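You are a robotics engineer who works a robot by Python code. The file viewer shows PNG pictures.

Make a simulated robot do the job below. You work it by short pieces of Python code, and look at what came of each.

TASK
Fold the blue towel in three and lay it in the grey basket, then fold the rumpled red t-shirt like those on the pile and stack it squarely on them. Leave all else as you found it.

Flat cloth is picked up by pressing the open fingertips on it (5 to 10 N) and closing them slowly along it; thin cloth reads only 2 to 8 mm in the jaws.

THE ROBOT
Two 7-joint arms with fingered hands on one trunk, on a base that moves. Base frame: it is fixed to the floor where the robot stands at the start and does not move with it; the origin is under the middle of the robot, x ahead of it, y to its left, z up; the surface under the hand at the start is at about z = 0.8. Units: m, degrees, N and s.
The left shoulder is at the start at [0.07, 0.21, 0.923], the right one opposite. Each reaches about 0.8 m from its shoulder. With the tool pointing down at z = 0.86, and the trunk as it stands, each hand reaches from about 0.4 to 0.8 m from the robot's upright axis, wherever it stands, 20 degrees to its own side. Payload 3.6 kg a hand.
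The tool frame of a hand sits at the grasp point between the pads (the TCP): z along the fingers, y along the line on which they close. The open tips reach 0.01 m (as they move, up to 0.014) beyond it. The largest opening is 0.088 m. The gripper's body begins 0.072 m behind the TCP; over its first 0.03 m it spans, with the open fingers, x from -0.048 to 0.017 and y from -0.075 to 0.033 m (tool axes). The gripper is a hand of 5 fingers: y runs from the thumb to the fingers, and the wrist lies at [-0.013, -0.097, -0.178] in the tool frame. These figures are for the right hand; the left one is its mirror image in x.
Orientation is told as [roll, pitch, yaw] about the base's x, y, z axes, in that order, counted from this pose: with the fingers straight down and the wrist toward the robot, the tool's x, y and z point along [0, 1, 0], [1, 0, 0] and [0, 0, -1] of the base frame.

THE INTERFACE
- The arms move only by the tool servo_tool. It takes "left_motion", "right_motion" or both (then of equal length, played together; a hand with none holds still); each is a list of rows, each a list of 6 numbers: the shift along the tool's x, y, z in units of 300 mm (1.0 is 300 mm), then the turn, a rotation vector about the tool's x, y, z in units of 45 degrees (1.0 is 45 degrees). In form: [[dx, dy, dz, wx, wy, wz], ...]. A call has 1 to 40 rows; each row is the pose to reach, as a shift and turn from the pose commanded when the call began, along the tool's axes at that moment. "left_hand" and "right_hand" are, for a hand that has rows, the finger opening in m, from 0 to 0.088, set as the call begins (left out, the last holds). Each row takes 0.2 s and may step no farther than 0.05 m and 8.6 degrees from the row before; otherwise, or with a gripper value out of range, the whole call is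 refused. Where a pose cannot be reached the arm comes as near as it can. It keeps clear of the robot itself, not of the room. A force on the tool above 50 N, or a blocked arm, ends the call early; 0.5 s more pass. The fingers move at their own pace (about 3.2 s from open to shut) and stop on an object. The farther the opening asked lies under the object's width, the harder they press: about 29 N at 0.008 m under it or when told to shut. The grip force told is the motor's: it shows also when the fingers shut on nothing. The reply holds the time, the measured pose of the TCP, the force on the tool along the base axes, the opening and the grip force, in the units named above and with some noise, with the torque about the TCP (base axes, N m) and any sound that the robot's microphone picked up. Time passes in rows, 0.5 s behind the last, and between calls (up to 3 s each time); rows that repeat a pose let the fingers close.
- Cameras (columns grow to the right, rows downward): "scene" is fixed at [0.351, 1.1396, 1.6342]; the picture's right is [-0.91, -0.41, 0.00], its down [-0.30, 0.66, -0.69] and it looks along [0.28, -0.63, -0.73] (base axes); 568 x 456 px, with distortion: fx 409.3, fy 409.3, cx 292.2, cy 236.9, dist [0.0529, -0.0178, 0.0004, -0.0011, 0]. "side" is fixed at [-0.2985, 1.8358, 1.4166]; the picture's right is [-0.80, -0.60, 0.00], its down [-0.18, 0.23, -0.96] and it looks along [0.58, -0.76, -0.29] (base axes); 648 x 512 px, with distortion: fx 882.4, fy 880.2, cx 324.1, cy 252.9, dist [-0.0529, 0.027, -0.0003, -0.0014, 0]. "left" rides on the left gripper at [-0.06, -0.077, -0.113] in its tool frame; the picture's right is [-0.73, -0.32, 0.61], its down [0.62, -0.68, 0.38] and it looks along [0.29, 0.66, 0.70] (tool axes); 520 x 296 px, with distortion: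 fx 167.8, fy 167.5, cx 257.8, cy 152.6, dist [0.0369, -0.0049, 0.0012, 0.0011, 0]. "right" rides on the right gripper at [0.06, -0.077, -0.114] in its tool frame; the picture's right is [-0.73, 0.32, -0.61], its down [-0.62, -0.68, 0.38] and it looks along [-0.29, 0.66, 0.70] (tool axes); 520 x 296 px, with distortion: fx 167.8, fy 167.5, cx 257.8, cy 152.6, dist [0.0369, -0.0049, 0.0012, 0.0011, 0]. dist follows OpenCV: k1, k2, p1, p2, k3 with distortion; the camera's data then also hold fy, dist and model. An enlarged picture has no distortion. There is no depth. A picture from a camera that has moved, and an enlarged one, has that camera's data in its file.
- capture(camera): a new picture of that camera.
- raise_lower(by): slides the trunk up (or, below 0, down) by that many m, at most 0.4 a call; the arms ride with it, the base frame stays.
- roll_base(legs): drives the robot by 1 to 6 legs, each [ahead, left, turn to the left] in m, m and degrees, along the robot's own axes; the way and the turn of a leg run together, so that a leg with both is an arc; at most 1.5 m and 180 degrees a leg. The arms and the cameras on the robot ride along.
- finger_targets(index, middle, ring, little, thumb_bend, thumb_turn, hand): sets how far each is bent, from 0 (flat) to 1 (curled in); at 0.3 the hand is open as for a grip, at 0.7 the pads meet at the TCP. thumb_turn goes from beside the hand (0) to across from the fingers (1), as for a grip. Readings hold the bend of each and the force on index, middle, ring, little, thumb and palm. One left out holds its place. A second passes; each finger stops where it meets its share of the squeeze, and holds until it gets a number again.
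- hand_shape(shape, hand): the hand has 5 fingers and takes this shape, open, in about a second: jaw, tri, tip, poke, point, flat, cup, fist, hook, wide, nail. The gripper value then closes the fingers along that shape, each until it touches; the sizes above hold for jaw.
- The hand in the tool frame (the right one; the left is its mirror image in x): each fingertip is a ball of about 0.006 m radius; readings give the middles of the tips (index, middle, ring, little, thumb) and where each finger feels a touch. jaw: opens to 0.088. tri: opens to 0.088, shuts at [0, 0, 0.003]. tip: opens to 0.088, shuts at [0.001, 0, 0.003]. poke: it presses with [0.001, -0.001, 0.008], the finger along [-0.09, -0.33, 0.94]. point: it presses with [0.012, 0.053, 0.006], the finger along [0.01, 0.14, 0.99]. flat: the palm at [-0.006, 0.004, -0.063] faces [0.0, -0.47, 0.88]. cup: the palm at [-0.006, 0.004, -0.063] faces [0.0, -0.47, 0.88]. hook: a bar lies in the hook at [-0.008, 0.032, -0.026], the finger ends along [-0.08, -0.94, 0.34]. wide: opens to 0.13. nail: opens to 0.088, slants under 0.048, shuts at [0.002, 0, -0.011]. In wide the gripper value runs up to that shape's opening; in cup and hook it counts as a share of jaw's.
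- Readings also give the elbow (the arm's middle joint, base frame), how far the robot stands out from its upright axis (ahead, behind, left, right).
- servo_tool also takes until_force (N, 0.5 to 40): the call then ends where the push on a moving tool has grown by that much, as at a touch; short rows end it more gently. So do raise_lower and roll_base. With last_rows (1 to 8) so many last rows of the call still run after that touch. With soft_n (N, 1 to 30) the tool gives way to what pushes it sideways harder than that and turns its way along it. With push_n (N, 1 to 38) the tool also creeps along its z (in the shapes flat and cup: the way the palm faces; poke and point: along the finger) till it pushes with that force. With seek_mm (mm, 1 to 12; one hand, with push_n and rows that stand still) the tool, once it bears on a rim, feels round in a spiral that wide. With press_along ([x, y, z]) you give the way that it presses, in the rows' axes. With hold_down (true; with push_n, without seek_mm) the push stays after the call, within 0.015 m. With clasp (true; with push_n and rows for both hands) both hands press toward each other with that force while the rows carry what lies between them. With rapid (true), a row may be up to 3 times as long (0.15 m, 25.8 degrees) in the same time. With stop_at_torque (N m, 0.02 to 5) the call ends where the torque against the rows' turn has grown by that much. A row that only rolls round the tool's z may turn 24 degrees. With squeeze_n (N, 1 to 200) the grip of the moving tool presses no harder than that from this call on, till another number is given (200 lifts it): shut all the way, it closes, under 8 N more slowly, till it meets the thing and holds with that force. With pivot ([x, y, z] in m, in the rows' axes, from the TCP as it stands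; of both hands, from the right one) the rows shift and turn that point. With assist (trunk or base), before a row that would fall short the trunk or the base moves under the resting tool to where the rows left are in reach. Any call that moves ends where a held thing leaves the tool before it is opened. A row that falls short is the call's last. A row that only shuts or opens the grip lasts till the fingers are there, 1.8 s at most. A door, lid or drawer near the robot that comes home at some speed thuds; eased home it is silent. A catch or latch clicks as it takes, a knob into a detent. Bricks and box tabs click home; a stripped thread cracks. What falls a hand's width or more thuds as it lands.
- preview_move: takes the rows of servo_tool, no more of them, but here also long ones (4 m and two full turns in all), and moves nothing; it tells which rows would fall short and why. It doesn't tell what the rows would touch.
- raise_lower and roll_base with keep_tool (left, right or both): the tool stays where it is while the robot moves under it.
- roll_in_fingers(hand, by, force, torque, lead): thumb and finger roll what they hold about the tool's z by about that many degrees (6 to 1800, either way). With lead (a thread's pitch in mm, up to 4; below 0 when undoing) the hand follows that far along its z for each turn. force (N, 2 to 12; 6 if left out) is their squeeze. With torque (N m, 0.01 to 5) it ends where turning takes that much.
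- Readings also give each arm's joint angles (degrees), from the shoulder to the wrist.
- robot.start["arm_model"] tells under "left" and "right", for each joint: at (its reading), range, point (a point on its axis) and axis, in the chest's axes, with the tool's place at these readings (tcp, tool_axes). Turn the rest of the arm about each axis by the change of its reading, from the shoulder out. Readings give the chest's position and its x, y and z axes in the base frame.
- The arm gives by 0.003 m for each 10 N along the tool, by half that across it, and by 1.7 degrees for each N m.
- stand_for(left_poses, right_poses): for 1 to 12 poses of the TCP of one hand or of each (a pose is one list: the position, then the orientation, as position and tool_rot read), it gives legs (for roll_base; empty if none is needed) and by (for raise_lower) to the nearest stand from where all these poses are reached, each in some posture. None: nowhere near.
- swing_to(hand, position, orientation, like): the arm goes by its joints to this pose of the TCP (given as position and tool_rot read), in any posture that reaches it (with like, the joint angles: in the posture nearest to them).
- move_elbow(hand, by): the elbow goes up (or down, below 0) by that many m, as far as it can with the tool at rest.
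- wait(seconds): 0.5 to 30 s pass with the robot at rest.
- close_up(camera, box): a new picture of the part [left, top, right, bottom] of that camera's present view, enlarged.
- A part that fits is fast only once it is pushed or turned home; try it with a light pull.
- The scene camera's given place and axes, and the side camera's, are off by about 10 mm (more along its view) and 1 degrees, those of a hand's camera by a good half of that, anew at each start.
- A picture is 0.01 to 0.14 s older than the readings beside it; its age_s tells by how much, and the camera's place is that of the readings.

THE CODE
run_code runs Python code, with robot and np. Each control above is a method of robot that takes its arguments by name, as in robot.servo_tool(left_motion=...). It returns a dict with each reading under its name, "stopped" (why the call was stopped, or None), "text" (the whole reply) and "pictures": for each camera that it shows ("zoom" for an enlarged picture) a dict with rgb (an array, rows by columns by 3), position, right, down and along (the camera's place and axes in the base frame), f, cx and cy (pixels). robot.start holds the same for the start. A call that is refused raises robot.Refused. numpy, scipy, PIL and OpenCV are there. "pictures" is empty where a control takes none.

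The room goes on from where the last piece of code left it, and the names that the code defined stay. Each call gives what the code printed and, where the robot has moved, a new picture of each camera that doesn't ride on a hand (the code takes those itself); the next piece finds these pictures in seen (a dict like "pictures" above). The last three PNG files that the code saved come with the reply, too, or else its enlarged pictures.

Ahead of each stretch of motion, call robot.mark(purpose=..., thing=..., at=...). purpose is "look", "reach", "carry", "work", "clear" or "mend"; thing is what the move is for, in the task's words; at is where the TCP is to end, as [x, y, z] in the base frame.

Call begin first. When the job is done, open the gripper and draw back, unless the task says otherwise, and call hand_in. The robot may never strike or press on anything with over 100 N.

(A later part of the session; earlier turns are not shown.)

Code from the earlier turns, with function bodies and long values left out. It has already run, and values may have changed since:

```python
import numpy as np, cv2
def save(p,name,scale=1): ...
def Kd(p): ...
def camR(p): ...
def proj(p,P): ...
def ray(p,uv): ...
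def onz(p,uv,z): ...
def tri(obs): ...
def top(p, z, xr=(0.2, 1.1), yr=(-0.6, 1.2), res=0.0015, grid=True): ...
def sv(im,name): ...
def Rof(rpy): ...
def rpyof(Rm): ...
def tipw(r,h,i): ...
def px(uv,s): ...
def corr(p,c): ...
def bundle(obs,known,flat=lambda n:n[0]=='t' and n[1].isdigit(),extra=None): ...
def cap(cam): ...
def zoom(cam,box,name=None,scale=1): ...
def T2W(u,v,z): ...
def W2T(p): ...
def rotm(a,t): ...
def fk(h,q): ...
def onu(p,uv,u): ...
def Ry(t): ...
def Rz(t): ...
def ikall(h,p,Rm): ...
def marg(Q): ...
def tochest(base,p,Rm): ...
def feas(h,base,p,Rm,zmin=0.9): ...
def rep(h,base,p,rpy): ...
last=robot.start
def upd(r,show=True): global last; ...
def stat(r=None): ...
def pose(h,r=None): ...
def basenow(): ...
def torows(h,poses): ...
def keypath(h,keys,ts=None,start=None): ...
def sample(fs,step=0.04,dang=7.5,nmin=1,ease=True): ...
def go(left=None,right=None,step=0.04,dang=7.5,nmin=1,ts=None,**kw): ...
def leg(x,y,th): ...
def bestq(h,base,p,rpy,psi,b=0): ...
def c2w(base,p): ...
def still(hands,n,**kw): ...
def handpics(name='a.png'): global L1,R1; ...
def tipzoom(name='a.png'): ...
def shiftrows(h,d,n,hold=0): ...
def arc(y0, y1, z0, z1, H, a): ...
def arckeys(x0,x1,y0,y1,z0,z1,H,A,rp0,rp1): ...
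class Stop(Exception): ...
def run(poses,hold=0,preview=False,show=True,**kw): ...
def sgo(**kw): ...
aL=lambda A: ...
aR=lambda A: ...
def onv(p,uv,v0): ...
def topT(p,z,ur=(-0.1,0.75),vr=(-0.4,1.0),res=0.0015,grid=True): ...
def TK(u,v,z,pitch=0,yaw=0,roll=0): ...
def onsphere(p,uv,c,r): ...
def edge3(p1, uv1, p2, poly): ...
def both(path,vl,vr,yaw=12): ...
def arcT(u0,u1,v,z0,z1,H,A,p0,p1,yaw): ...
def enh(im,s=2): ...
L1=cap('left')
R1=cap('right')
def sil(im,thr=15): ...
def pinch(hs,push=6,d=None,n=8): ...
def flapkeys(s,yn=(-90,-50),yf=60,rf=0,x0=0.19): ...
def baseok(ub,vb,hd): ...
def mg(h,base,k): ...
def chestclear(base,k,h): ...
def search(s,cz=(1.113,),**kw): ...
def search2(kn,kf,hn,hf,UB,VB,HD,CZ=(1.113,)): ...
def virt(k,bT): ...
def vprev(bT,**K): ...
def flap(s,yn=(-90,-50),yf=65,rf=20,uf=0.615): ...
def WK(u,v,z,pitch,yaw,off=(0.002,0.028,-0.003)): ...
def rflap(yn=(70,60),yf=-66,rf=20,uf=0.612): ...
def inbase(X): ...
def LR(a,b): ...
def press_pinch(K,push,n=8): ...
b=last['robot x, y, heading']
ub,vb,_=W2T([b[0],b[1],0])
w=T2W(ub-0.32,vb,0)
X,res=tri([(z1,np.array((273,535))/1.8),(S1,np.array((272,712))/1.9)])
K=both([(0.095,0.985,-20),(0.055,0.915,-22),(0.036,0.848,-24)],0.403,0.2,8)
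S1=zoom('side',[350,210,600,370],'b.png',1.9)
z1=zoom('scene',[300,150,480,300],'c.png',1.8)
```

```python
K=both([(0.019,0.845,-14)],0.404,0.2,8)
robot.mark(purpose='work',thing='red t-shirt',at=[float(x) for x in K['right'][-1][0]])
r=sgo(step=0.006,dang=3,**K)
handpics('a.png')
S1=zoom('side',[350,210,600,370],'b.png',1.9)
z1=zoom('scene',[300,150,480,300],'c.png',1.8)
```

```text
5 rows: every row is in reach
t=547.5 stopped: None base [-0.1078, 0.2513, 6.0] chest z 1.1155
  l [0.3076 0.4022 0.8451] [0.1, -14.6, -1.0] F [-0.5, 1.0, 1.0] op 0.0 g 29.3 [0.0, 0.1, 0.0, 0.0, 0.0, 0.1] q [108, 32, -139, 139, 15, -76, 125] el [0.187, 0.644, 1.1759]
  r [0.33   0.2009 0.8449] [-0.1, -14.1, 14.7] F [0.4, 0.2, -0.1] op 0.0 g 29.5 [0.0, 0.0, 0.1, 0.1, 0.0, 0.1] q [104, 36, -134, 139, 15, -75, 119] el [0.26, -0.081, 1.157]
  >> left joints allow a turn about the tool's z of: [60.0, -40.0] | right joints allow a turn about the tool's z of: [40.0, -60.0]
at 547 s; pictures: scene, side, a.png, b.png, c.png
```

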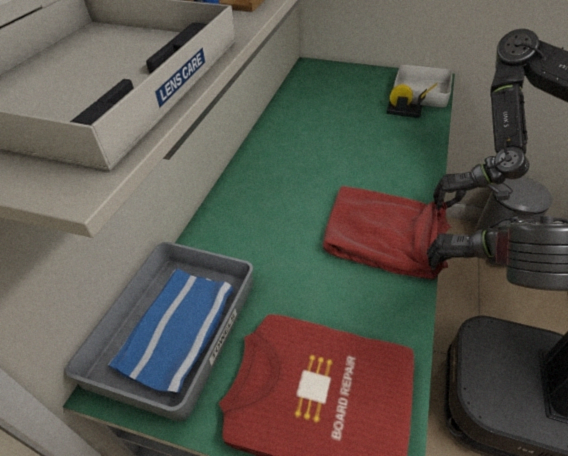

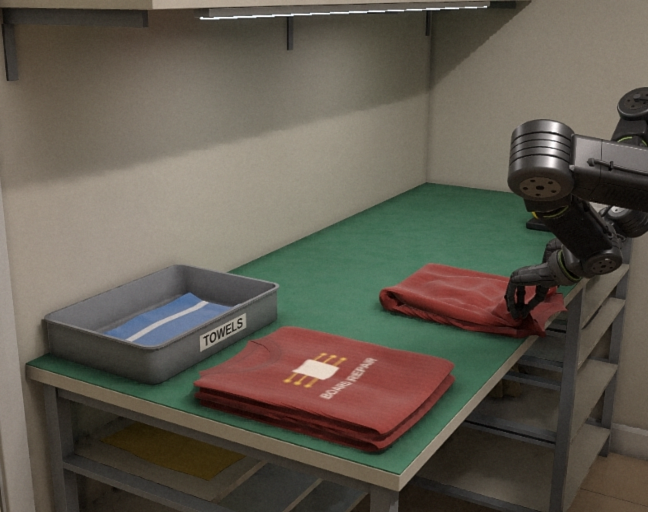

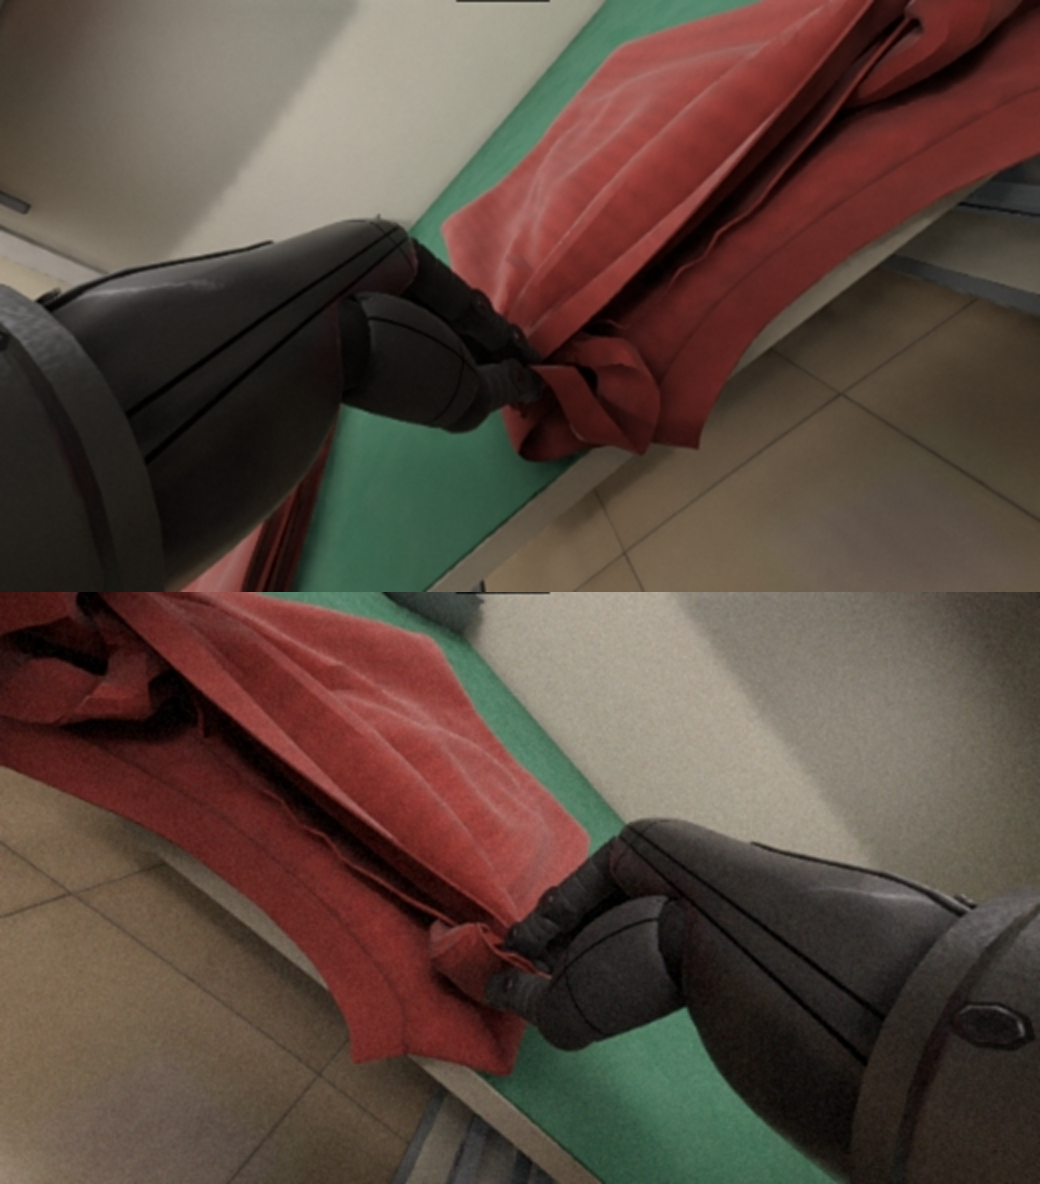

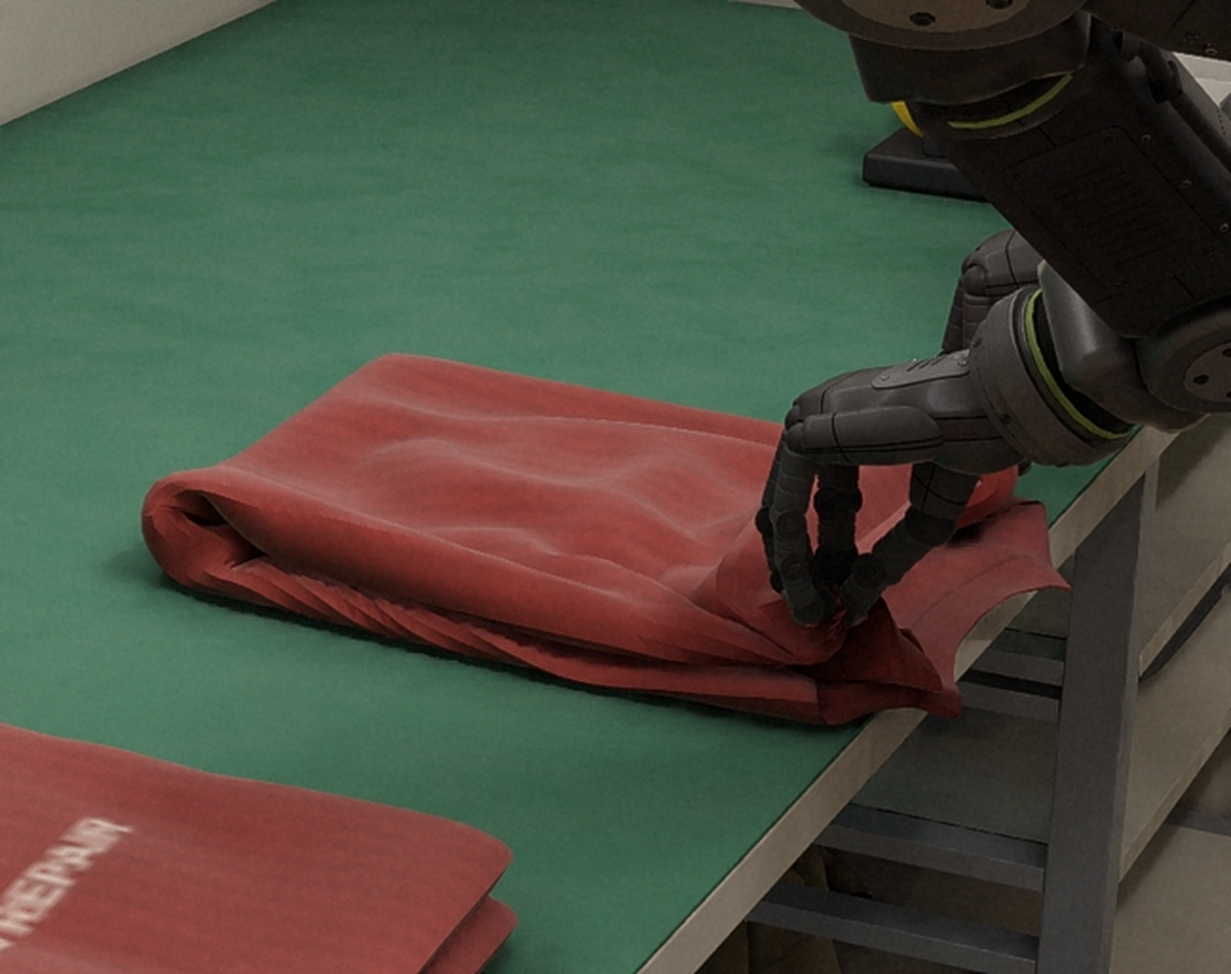

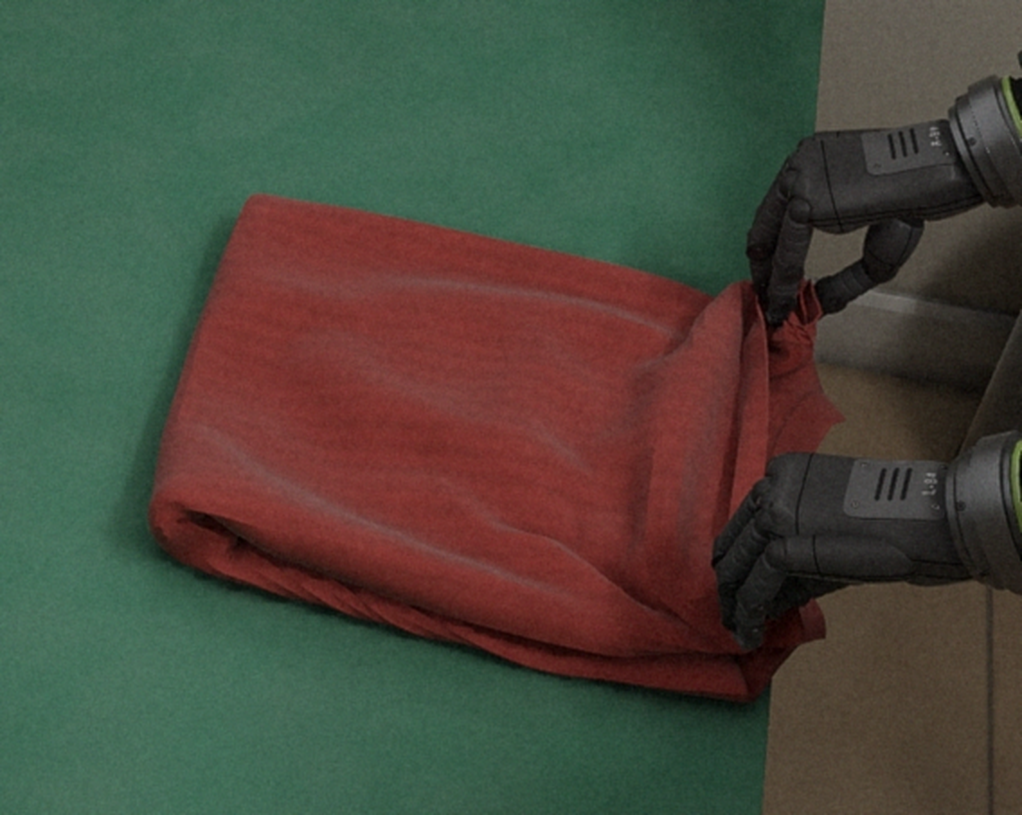

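```python
robot.mark(purpose='clear',thing='red t-shirt',at=[float(x) for x in TK(0.008,0.2,0.885)[0]])
def rowsT(path,v,yaw): return [(TK(u,v,z,p,yaw)[0],Rof(TK(u,v,z,p,yaw)[1])) for u,z,p in path]
path=[(0.017,0.845,-14),(0.014,0.845,-14),(0.011,0.846,-14),(0.009,0.847,-14),(0.008,0.85,-14),(0.008,0.86,-14),(0.008,0.872,-14),(0.008,0.885,-14)]
r=run({'left':rowsT(path,0.404,-8),'right':rowsT(path,0.2,8)},left_hand=0.028,right_hand=0.028)
handpics('a.png')
S1=zoom('side',[350,210,600,370],'b.png',1.9)
z1=zoom('scene',[300,150,480,300],'c.png',1.8)
```

```text
t=549.5 stopped: None base [-0.1078, 0.2513, 6.0] chest z 1.1147
  l [0.2959 0.4021 0.8797] [-0.2, -14.0, -1.4] F [-0.9, 0.2, 0.7] op 0.0282 g 0.0 [0.1, 0.0, 0.0, 0.0, 0.0, 0.1] q [114, 34, -137, 144, 21, -75, 123] el [0.171, 0.653, 1.204]
  r [0.3192 0.1994 0.8851] [-0.1, -14.1, 14.7] F [-0.1, 0.2, -0.7] op 0.0276 g 0.1 [0.0, 0.1, 0.0, 0.1, 0.0, 0.1] q [110, 38, -132, 144, 22, -76, 117] el [0.249, -0.092, 1.184]
  >> left hand out of reach, approached as far as the arm can: row 8 (row 8: joint 4 at its end (1 is at the shoulder); short by 0.005 m and 0.0 degrees) | left joints allow a turn about the tool's z of: [60.0, -50.0] | right joints allow a turn about the tool's z of: [50.0, -60.0]
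at 550 s; pictures: scene, side, a.png, b.png, c.png
```

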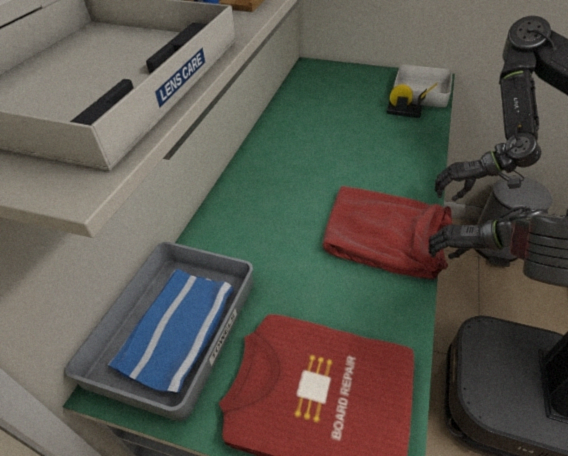

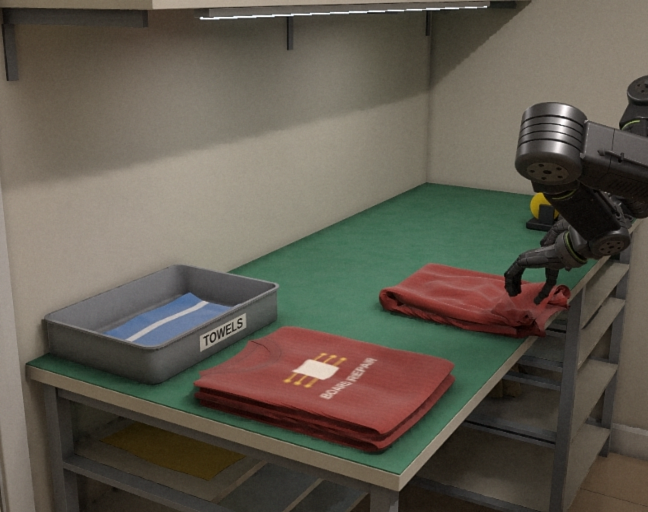

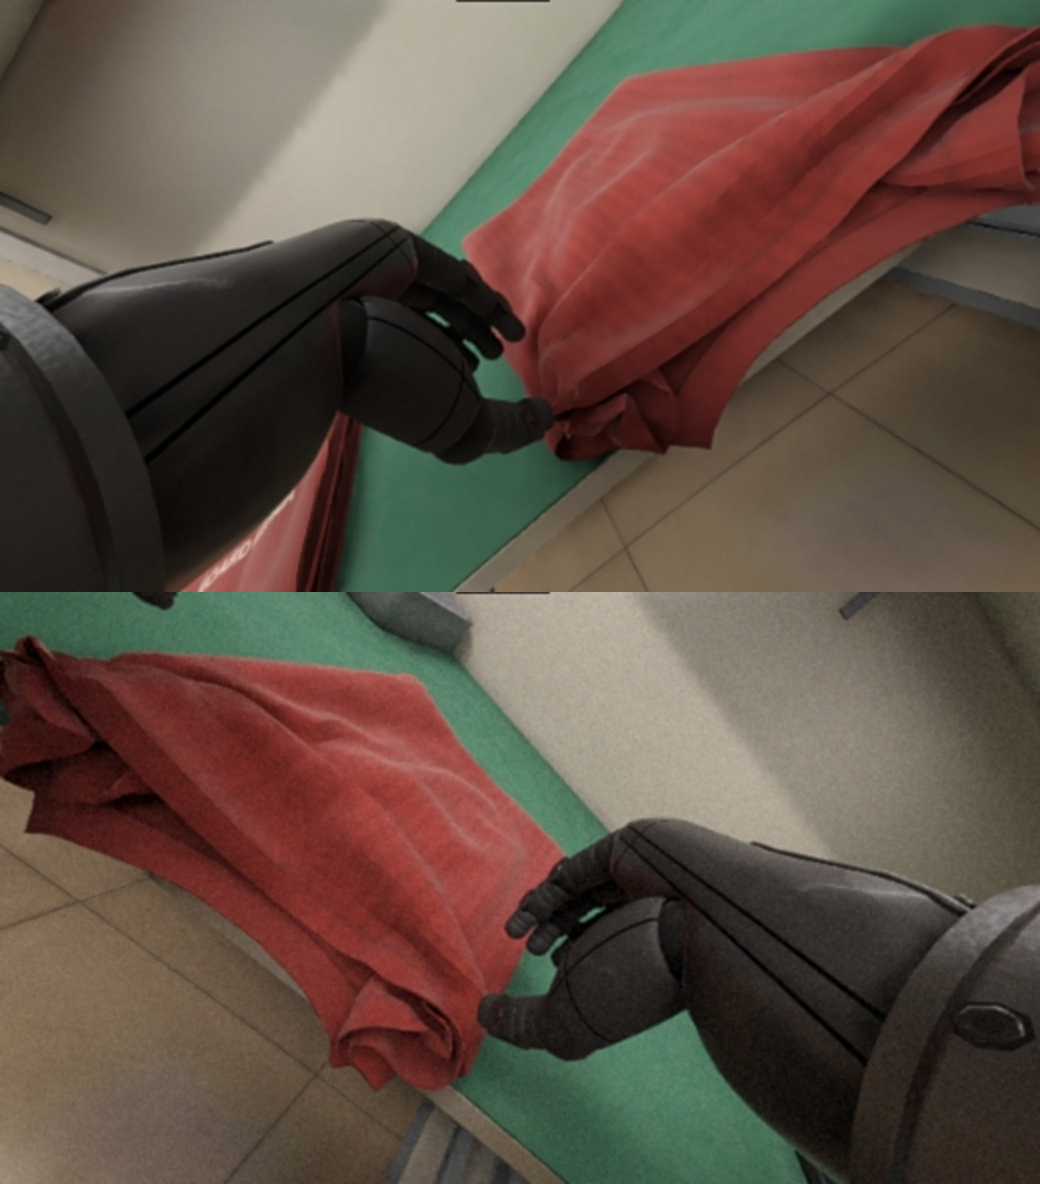

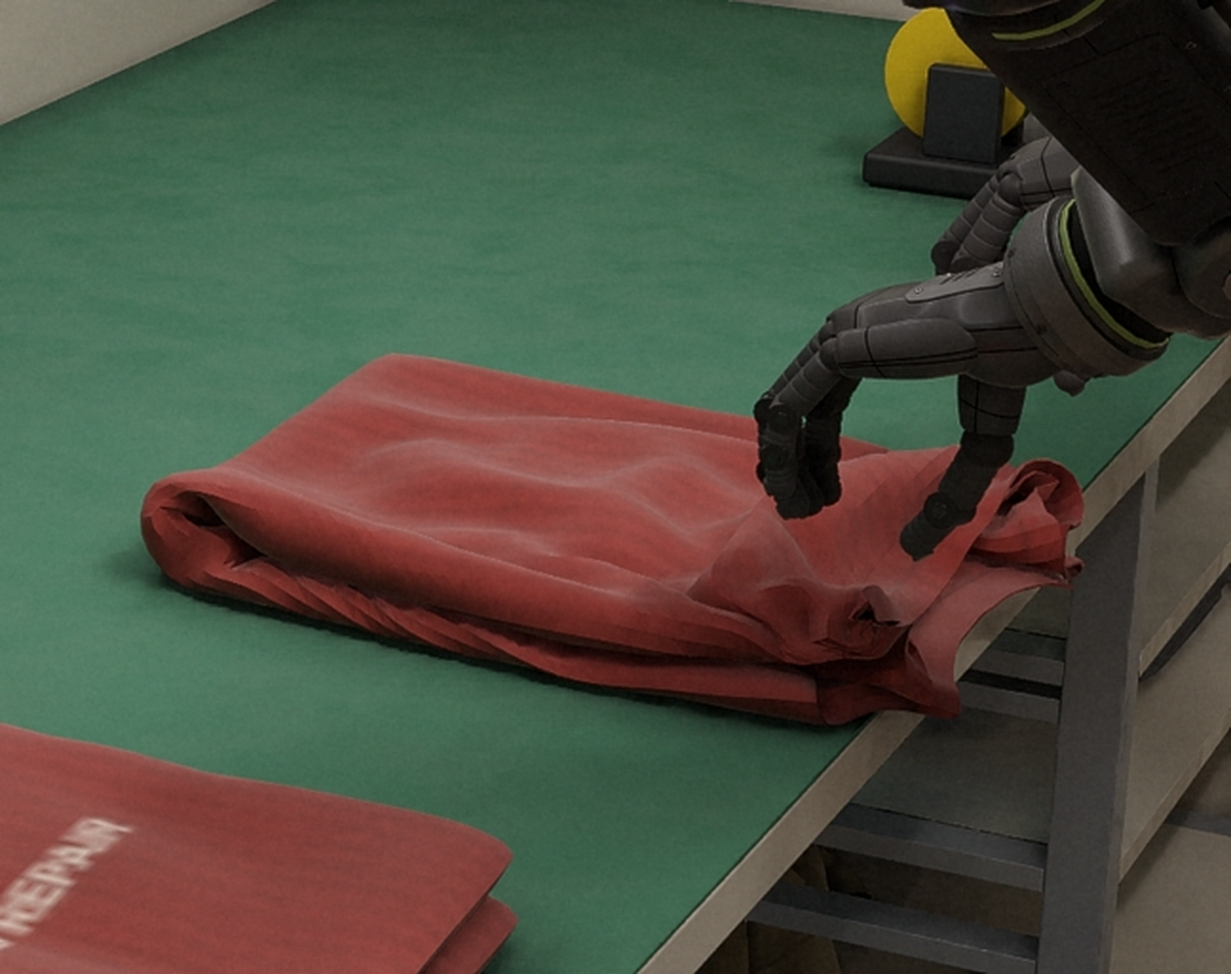

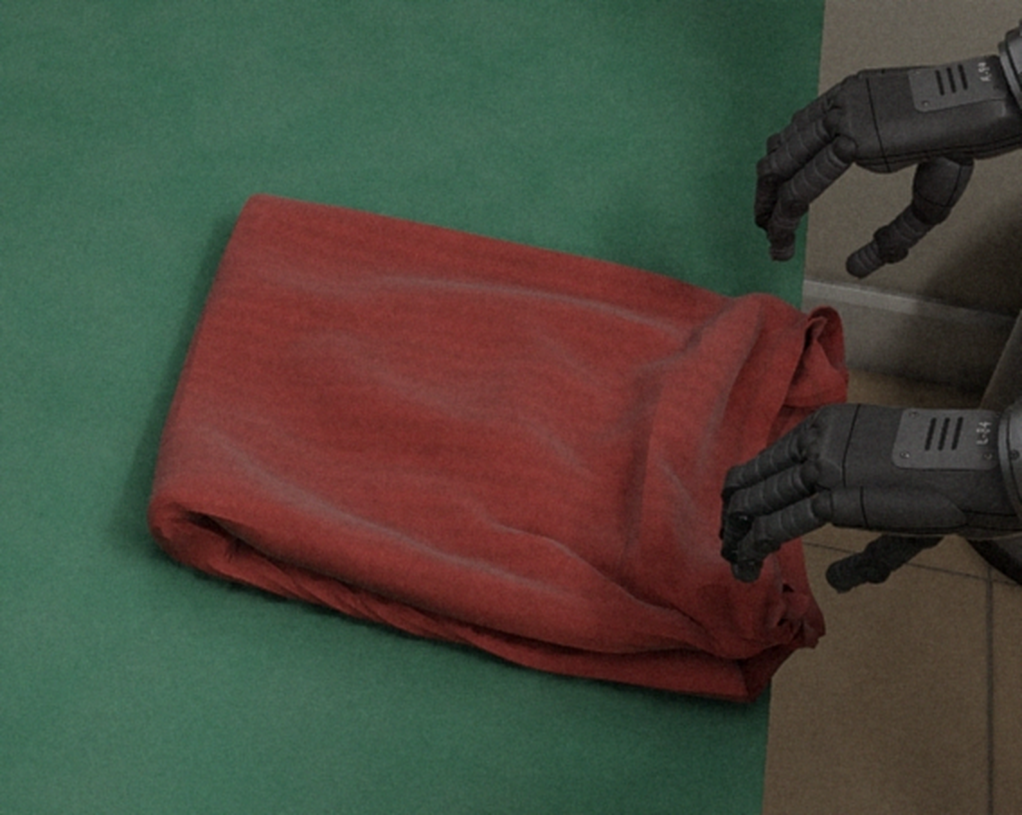

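```python
Lz=zoom('left',[255,150,395,250],'a.png',1.8); Rz_=zoom('right',[135,160,275,265],'b.png',1.8)
zs=zoom('scene',[190,160,470,456]); sv(topT(zs,0.825,(-0.08,0.5),(0.1,0.98),0.0008),'c.png')
```

```text
at 550 s; pictures: a.png, b.png, c.png
```

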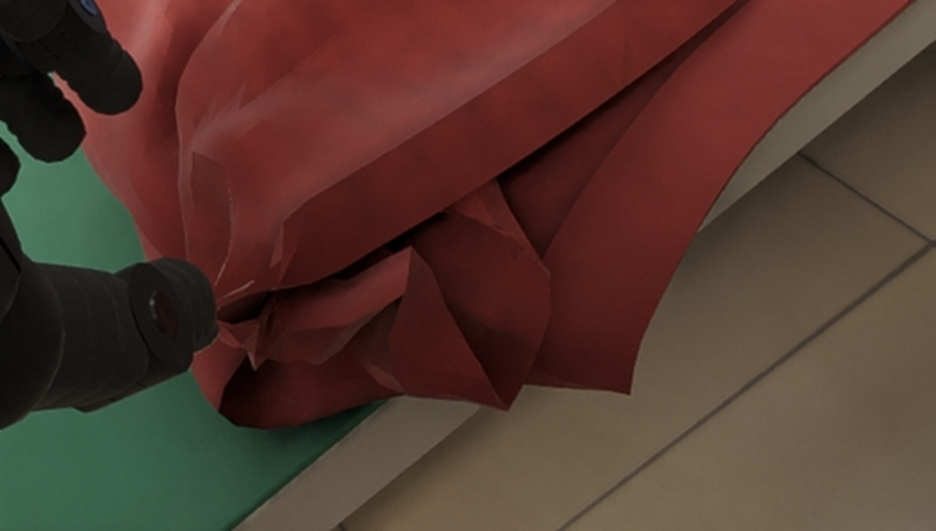

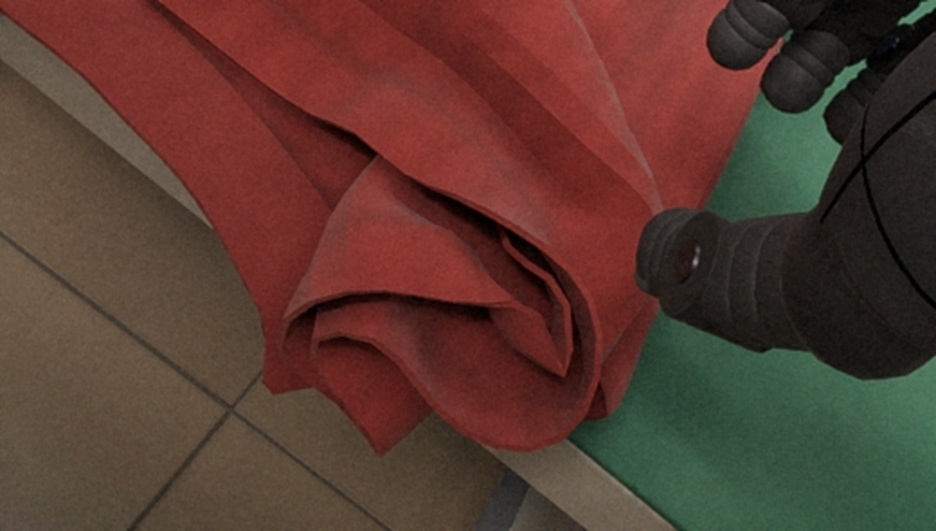

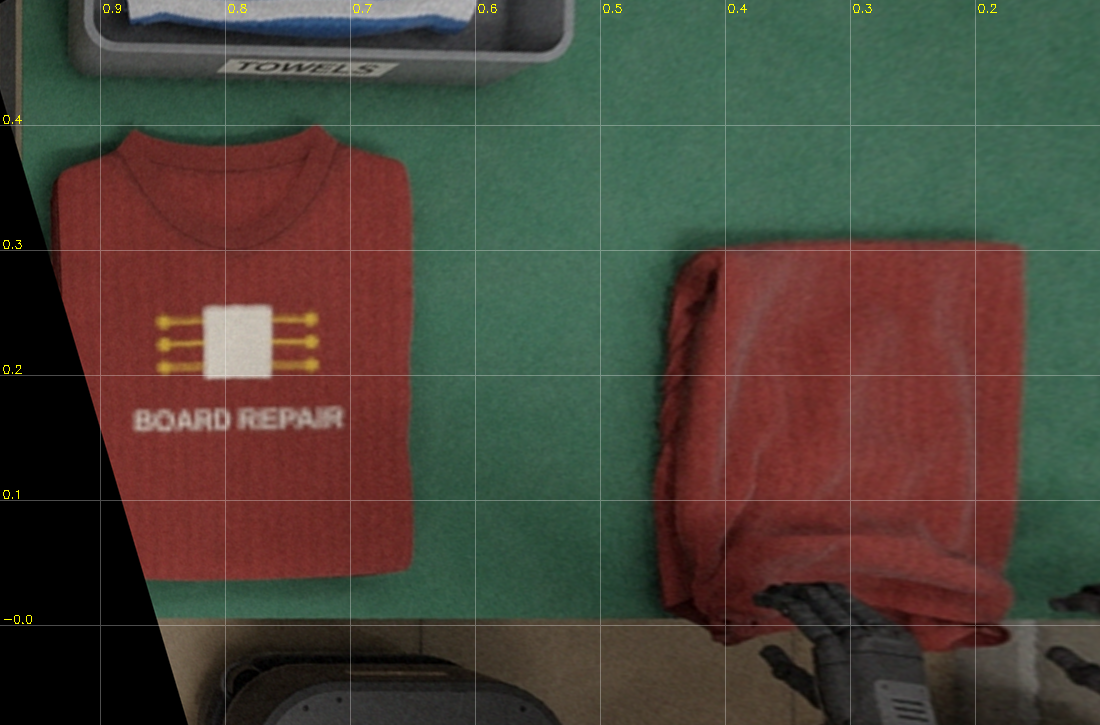

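```python
def fakecam(k,ref):
    Rm=Rof(k[1]); q=dict(ref); q['position']=k[0]+Rm@np.array([0.06,-0.077,-0.114])
    for n,v in(('right',[-0.73,0.32,-0.61]),('down',[-0.62,-0.68,0.38]),('along',[-0.29,0.66,0.70])): q[n]=Rm@(np.array(v)/np.linalg.norm(v))
    return q
q=fakecam(TK(0.128,0.334,0.883,0,70),R1)
print('leg foot',W2T(onz(q,(152,18),0.0)),'floor seen',np.round(W2T(onz(q,[(70,2),(80,110),(120,90),(180,2)],0.0)),2))
q=fakecam(TK(0.1136,0.0511,0.9187,0,78.6),R1)
print('leg foot',W2T(onz(q,(200,27),0.0)),'floor seen',np.round(W2T(onz(q,[(2,2),(65,2),(195,2),(180,60),(2,60)],0.0)),2))
bP=(-0.53,0.30,0)
r=vprev(bP,**both([(0.0,0.87,-30),(0.0,0.80,-30),(-0.035,0.80,-30),(0,0.82,-30),(0.03,0.93,-30),(0.08,1.07,-30),(0.10,1.20,-30)],0.402,0.2,8))
for ub in(-0.38,-0.36):
    r=vprev((ub,0.795,0),**both([(ub+0.63,1.20,-30),(0.04,1.20,-25),(0.04,1.13,-25),(0.14,1.09,-18),(0.25,1.0,-8),(0.32,0.9,0),(0.33,0.86,4)],0.896,0.694,8))
```

```text
leg foot [[-0.2985  1.7768  0.    ]] floor seen [[-0.6   1.46  0.  ]
 [-0.28  0.83  0.  ]
 [-0.21  1.04  0.  ]
 [-0.22  2.23  0.  ]]
leg foot [[-0.2928  1.8376  0.    ]] floor seen [[-0.88  0.83  0.  ]
 [-0.81  1.07  0.  ]
 [-0.47  2.15  0.  ]
 [-0.23  1.26  0.  ]
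 [-0.68  0.56  0.  ]]
7 rows: every row is in reach
11 rows: every row is in reach
11 rows: every row is in reach
at 550 s; pictures: scene, side
```

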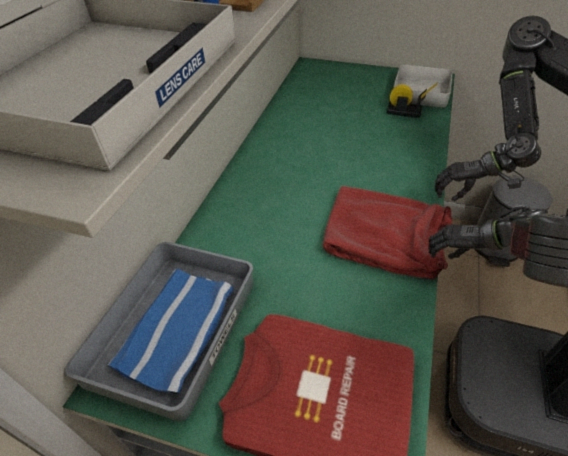

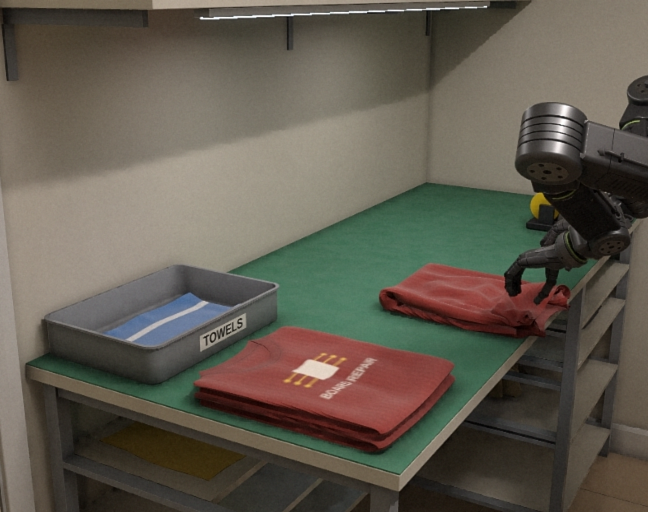

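```python
r=vprev((-0.495,0.30,0),**both([(0.0,0.87,-30),(0.0,0.80,-30),(-0.035,0.80,-30),(0,0.82,-30),(0.03,0.93,-30),(0.08,1.07,-30),(0.10,1.20,-30)],0.402,0.2,8))
robot.mark(purpose='reach',thing='red t-shirt',at=[float(x) for x in TK(0.0,0.2,0.815)[0]])
b=last['robot x, y, heading']; w=T2W(-0.495,0.30,0)
r=upd(robot.roll_base(legs=[leg(w[0],w[1],6.7)],keep_tool='both'))
for h in('left','right'): print(h,np.round(W2T(pose(h)[0]),4))
handpics('a.png')
for nm,a_,c_ in[('L',(510,410),None)]: pass
```

```text
7 rows: every row is in reach
t=551.9 stopped: None base [-0.1899, 0.2438, 7.0] chest z 1.1153
  l [0.2966 0.4026 0.8798] [-0.1, -13.6, -1.2] F [-0.7, 0.8, 0.7] op 0.0282 g 0.2 [0.1, 0.0, 0.0, 0.1, 0.1, 0.0] q [114, 33, -136, 127, 27, -59, 115] el [0.085, 0.64, 1.207]
  r [0.3196 0.2006 0.8849] [-0.2, -13.9, 15.1] F [-0.1, -0.4, -0.1] op 0.0276 g 0.1 [0.0, 0.1, 0.0, 0.0, 0.0, 0.0] q [111, 37, -131, 128, 27, -62, 110] el [0.17, -0.094, 1.191]
left [0.0098 0.4042 0.8798]
right [0.0091 0.2009 0.8849]
at 552 s; pictures: scene, side, a.png
```

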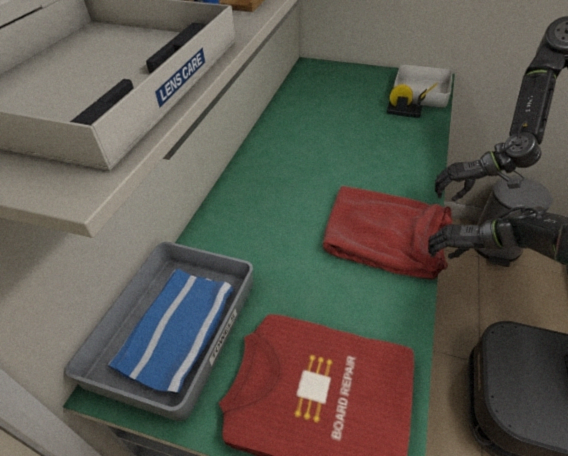

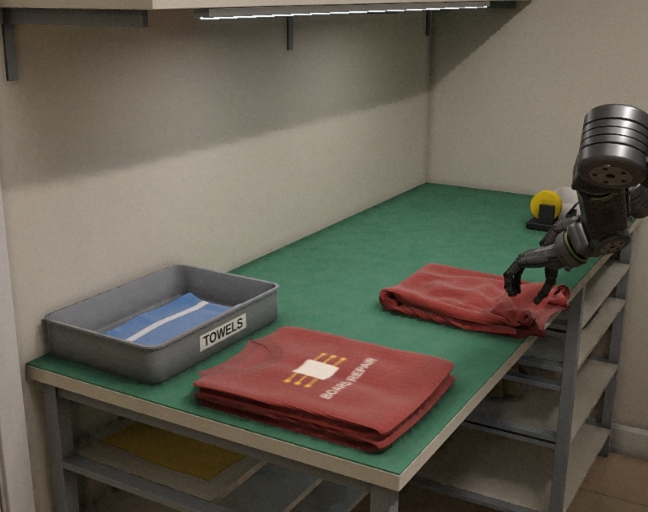

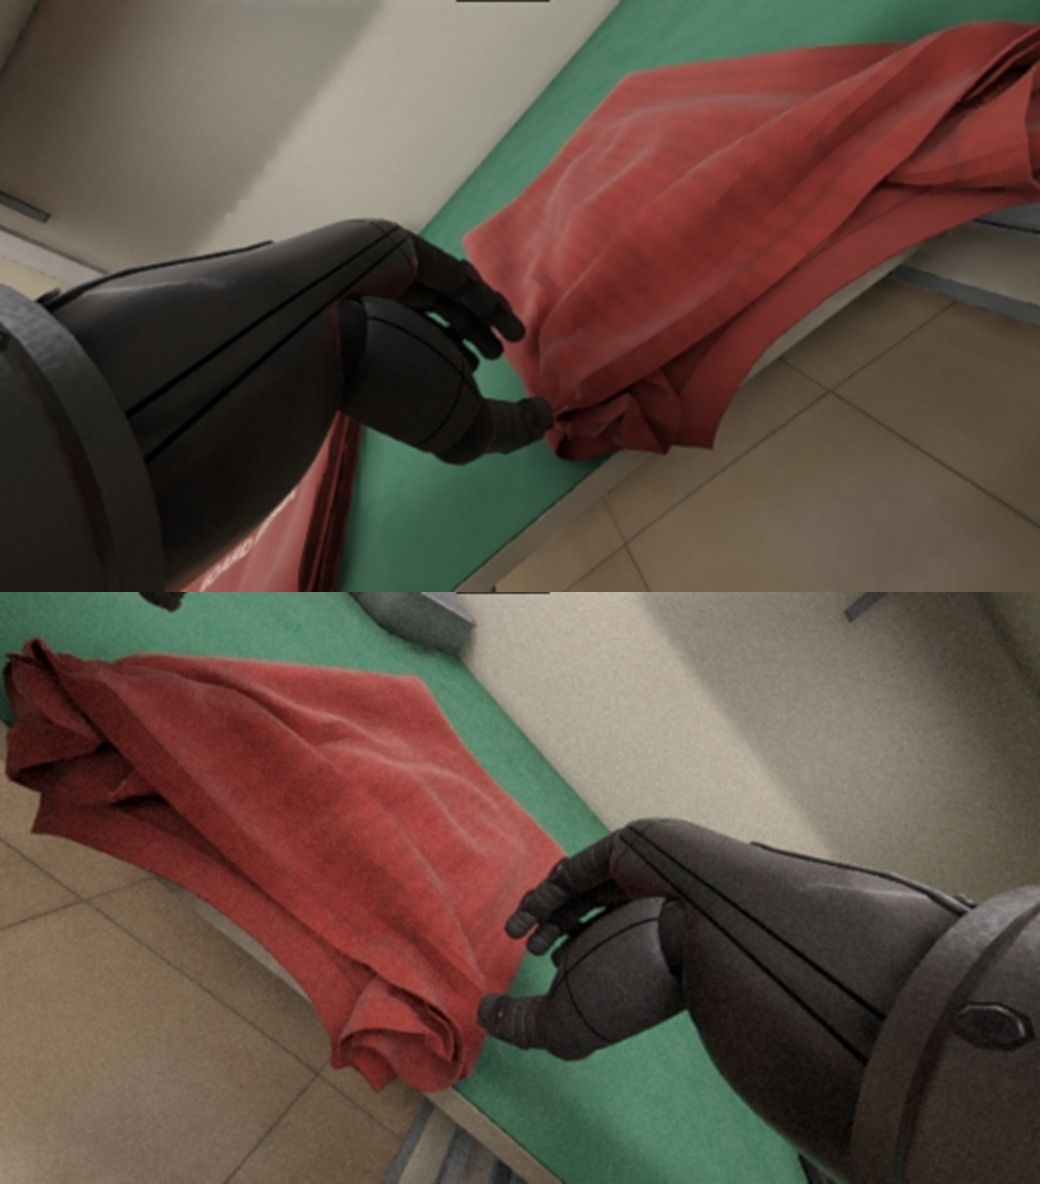

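```python
print('edge L',np.round(W2T(onz(L1,np.array([(457,590),(605,464)])/2,0.80)),4))
print('edge R',np.round(W2T(onz(R1,(np.array([(456,1086),(560,1180)])-[0,592])/2,0.80)),4))
print('left collar tip',LR((713,448),(33,832)))
print('left flap corner',LR((668,453),(8,772)))
z1=zoom('scene',[390,180,470,290],'c.png',1.6)
Rz_=zoom('right',[135,160,275,265],'b.png',1.8)
S1=zoom('side',[490,270,590,345],'a.png',1.6)
```

```text
edge L [[-0.0017  0.5334  0.8   ]
 [-0.0011  0.4175  0.8   ]]
edge R [[ 0.0016  0.1614  0.8   ]
 [-0.0003  0.0741  0.8   ]]
left collar tip (array([-0.0231,  0.3708,  0.7949]), [array([-0.1, -0.1]), array([-0.2,  0. ])])
left flap corner (array([-0.0195,  0.3861,  0.8098]), [array([-0.8, -0.9]), array([-1.7,  0.5])])
at 552 s; pictures: c.png, b.png, a.png
```

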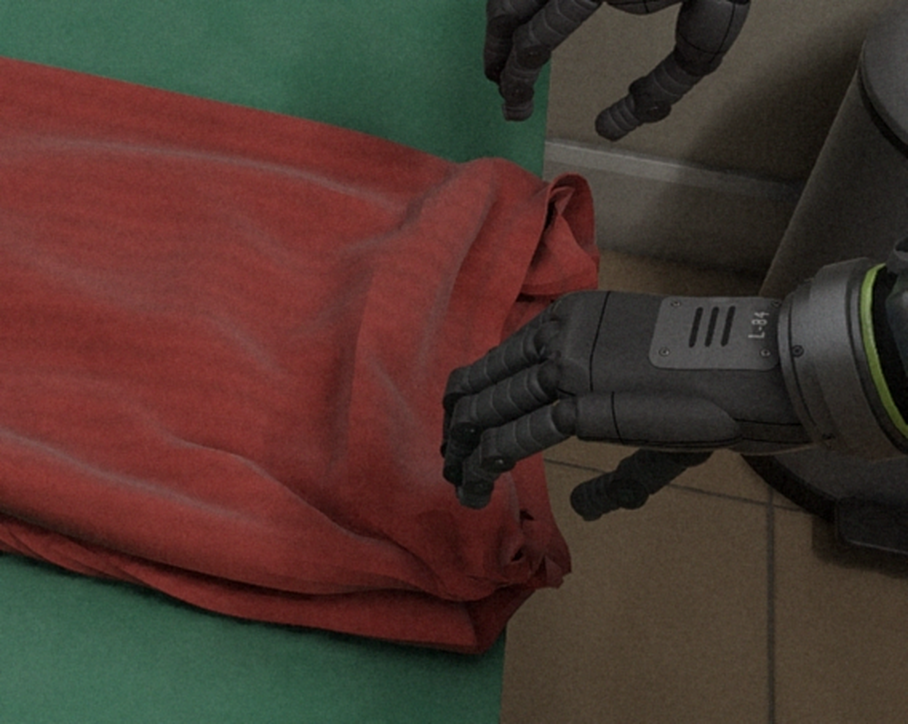

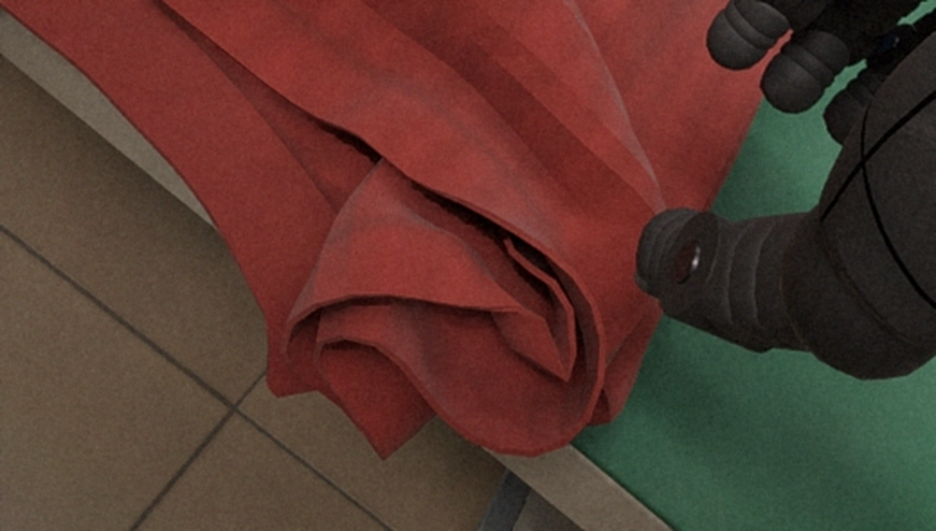

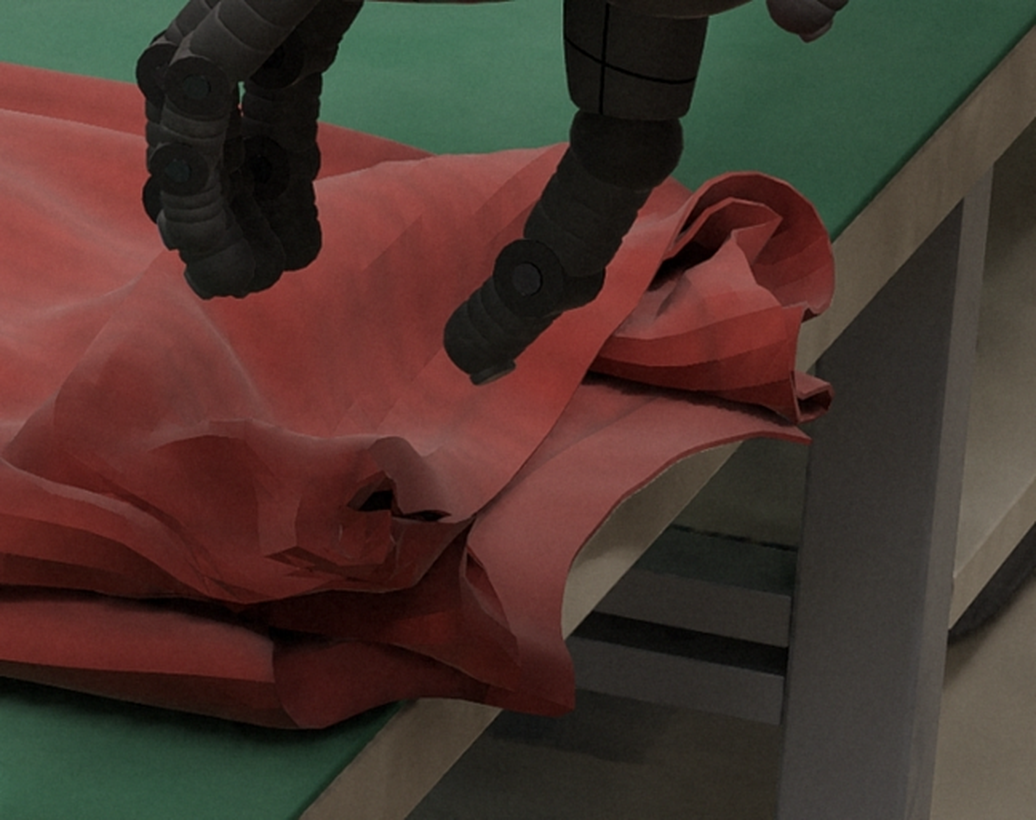

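```python
K=both([(-0.004,0.862,-26),(-0.004,0.835,-30),(-0.004,0.806,-30)],0.401,0.202,8)
robot.mark(purpose='reach',thing='red t-shirt',at=[float(x) for x in K['right'][-1][0]])
r=sgo(step=0.008,dang=4,left_hand=0.076,right_hand=0.076,**K)
def tips():
    for h in('left','right'):
        p,Rm=pose(h); print(h,np.round(W2T(p),4),last[h+'_finger forces']); print(np.round([W2T(p+Rm@np.array(t)) for t in last[h+'_fingertips']],4).tolist())
tips()
handpics('a.png')
S1=zoom('side',[470,255,600,355],'b.png',1.7)
```

```text
12 rows: every row is in reach
t=554.8 stopped: None base [-0.1897, 0.2438, 7.0] chest z 1.1163
  l [0.2829 0.3974 0.8065] [0.2, -30.1, -1.2] F [-1.0, 0.7, 2.0] op 0.0768 g 0.0 [0.1, 0.0, 0.0, 0.0, 0.0, 0.0] q [78, 40, -122, 125, -13, -77, 112] el [0.07, 0.668, 1.052]
  r [0.3063 0.2002 0.8069] [0.2, -30.1, 14.6] F [-0.2, 0.1, 0.4] op 0.0774 g 0.0 [0.0, 0.0, 0.1, 0.0, 0.0, 0.0] q [76, 43, -119, 125, -14, -76, 110] el [0.157, -0.118, 1.044]
  >> left joints allow a turn about the tool's z of: [290.0, 0.0] | right joints allow a turn about the tool's z of: [10.0, -290.0]
left [-0.0044  0.4006  0.8065] [0.1, 0.0, 0.0, 0.0, 0.0, 0.0]
[[0.035, 0.3899, 0.8246], [0.0361, 0.4038, 0.8254], [0.0373, 0.4175, 0.8274], [0.0304, 0.4328, 0.8393], [-0.042, 0.4066, 0.782]]
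right [-0.0042  0.2021  0.8069] [0.0, 0.0, 0.1, 0.0, 0.0, 0.0]
[[0.0344, 0.213, 0.8255], [0.0371, 0.1987, 0.8248], [0.0366, 0.1843, 0.828], [0.0302, 0.1706, 0.8392], [-0.0409, 0.1973, 0.7814]]
at 555 s; pictures: scene, side, a.png, b.png
```

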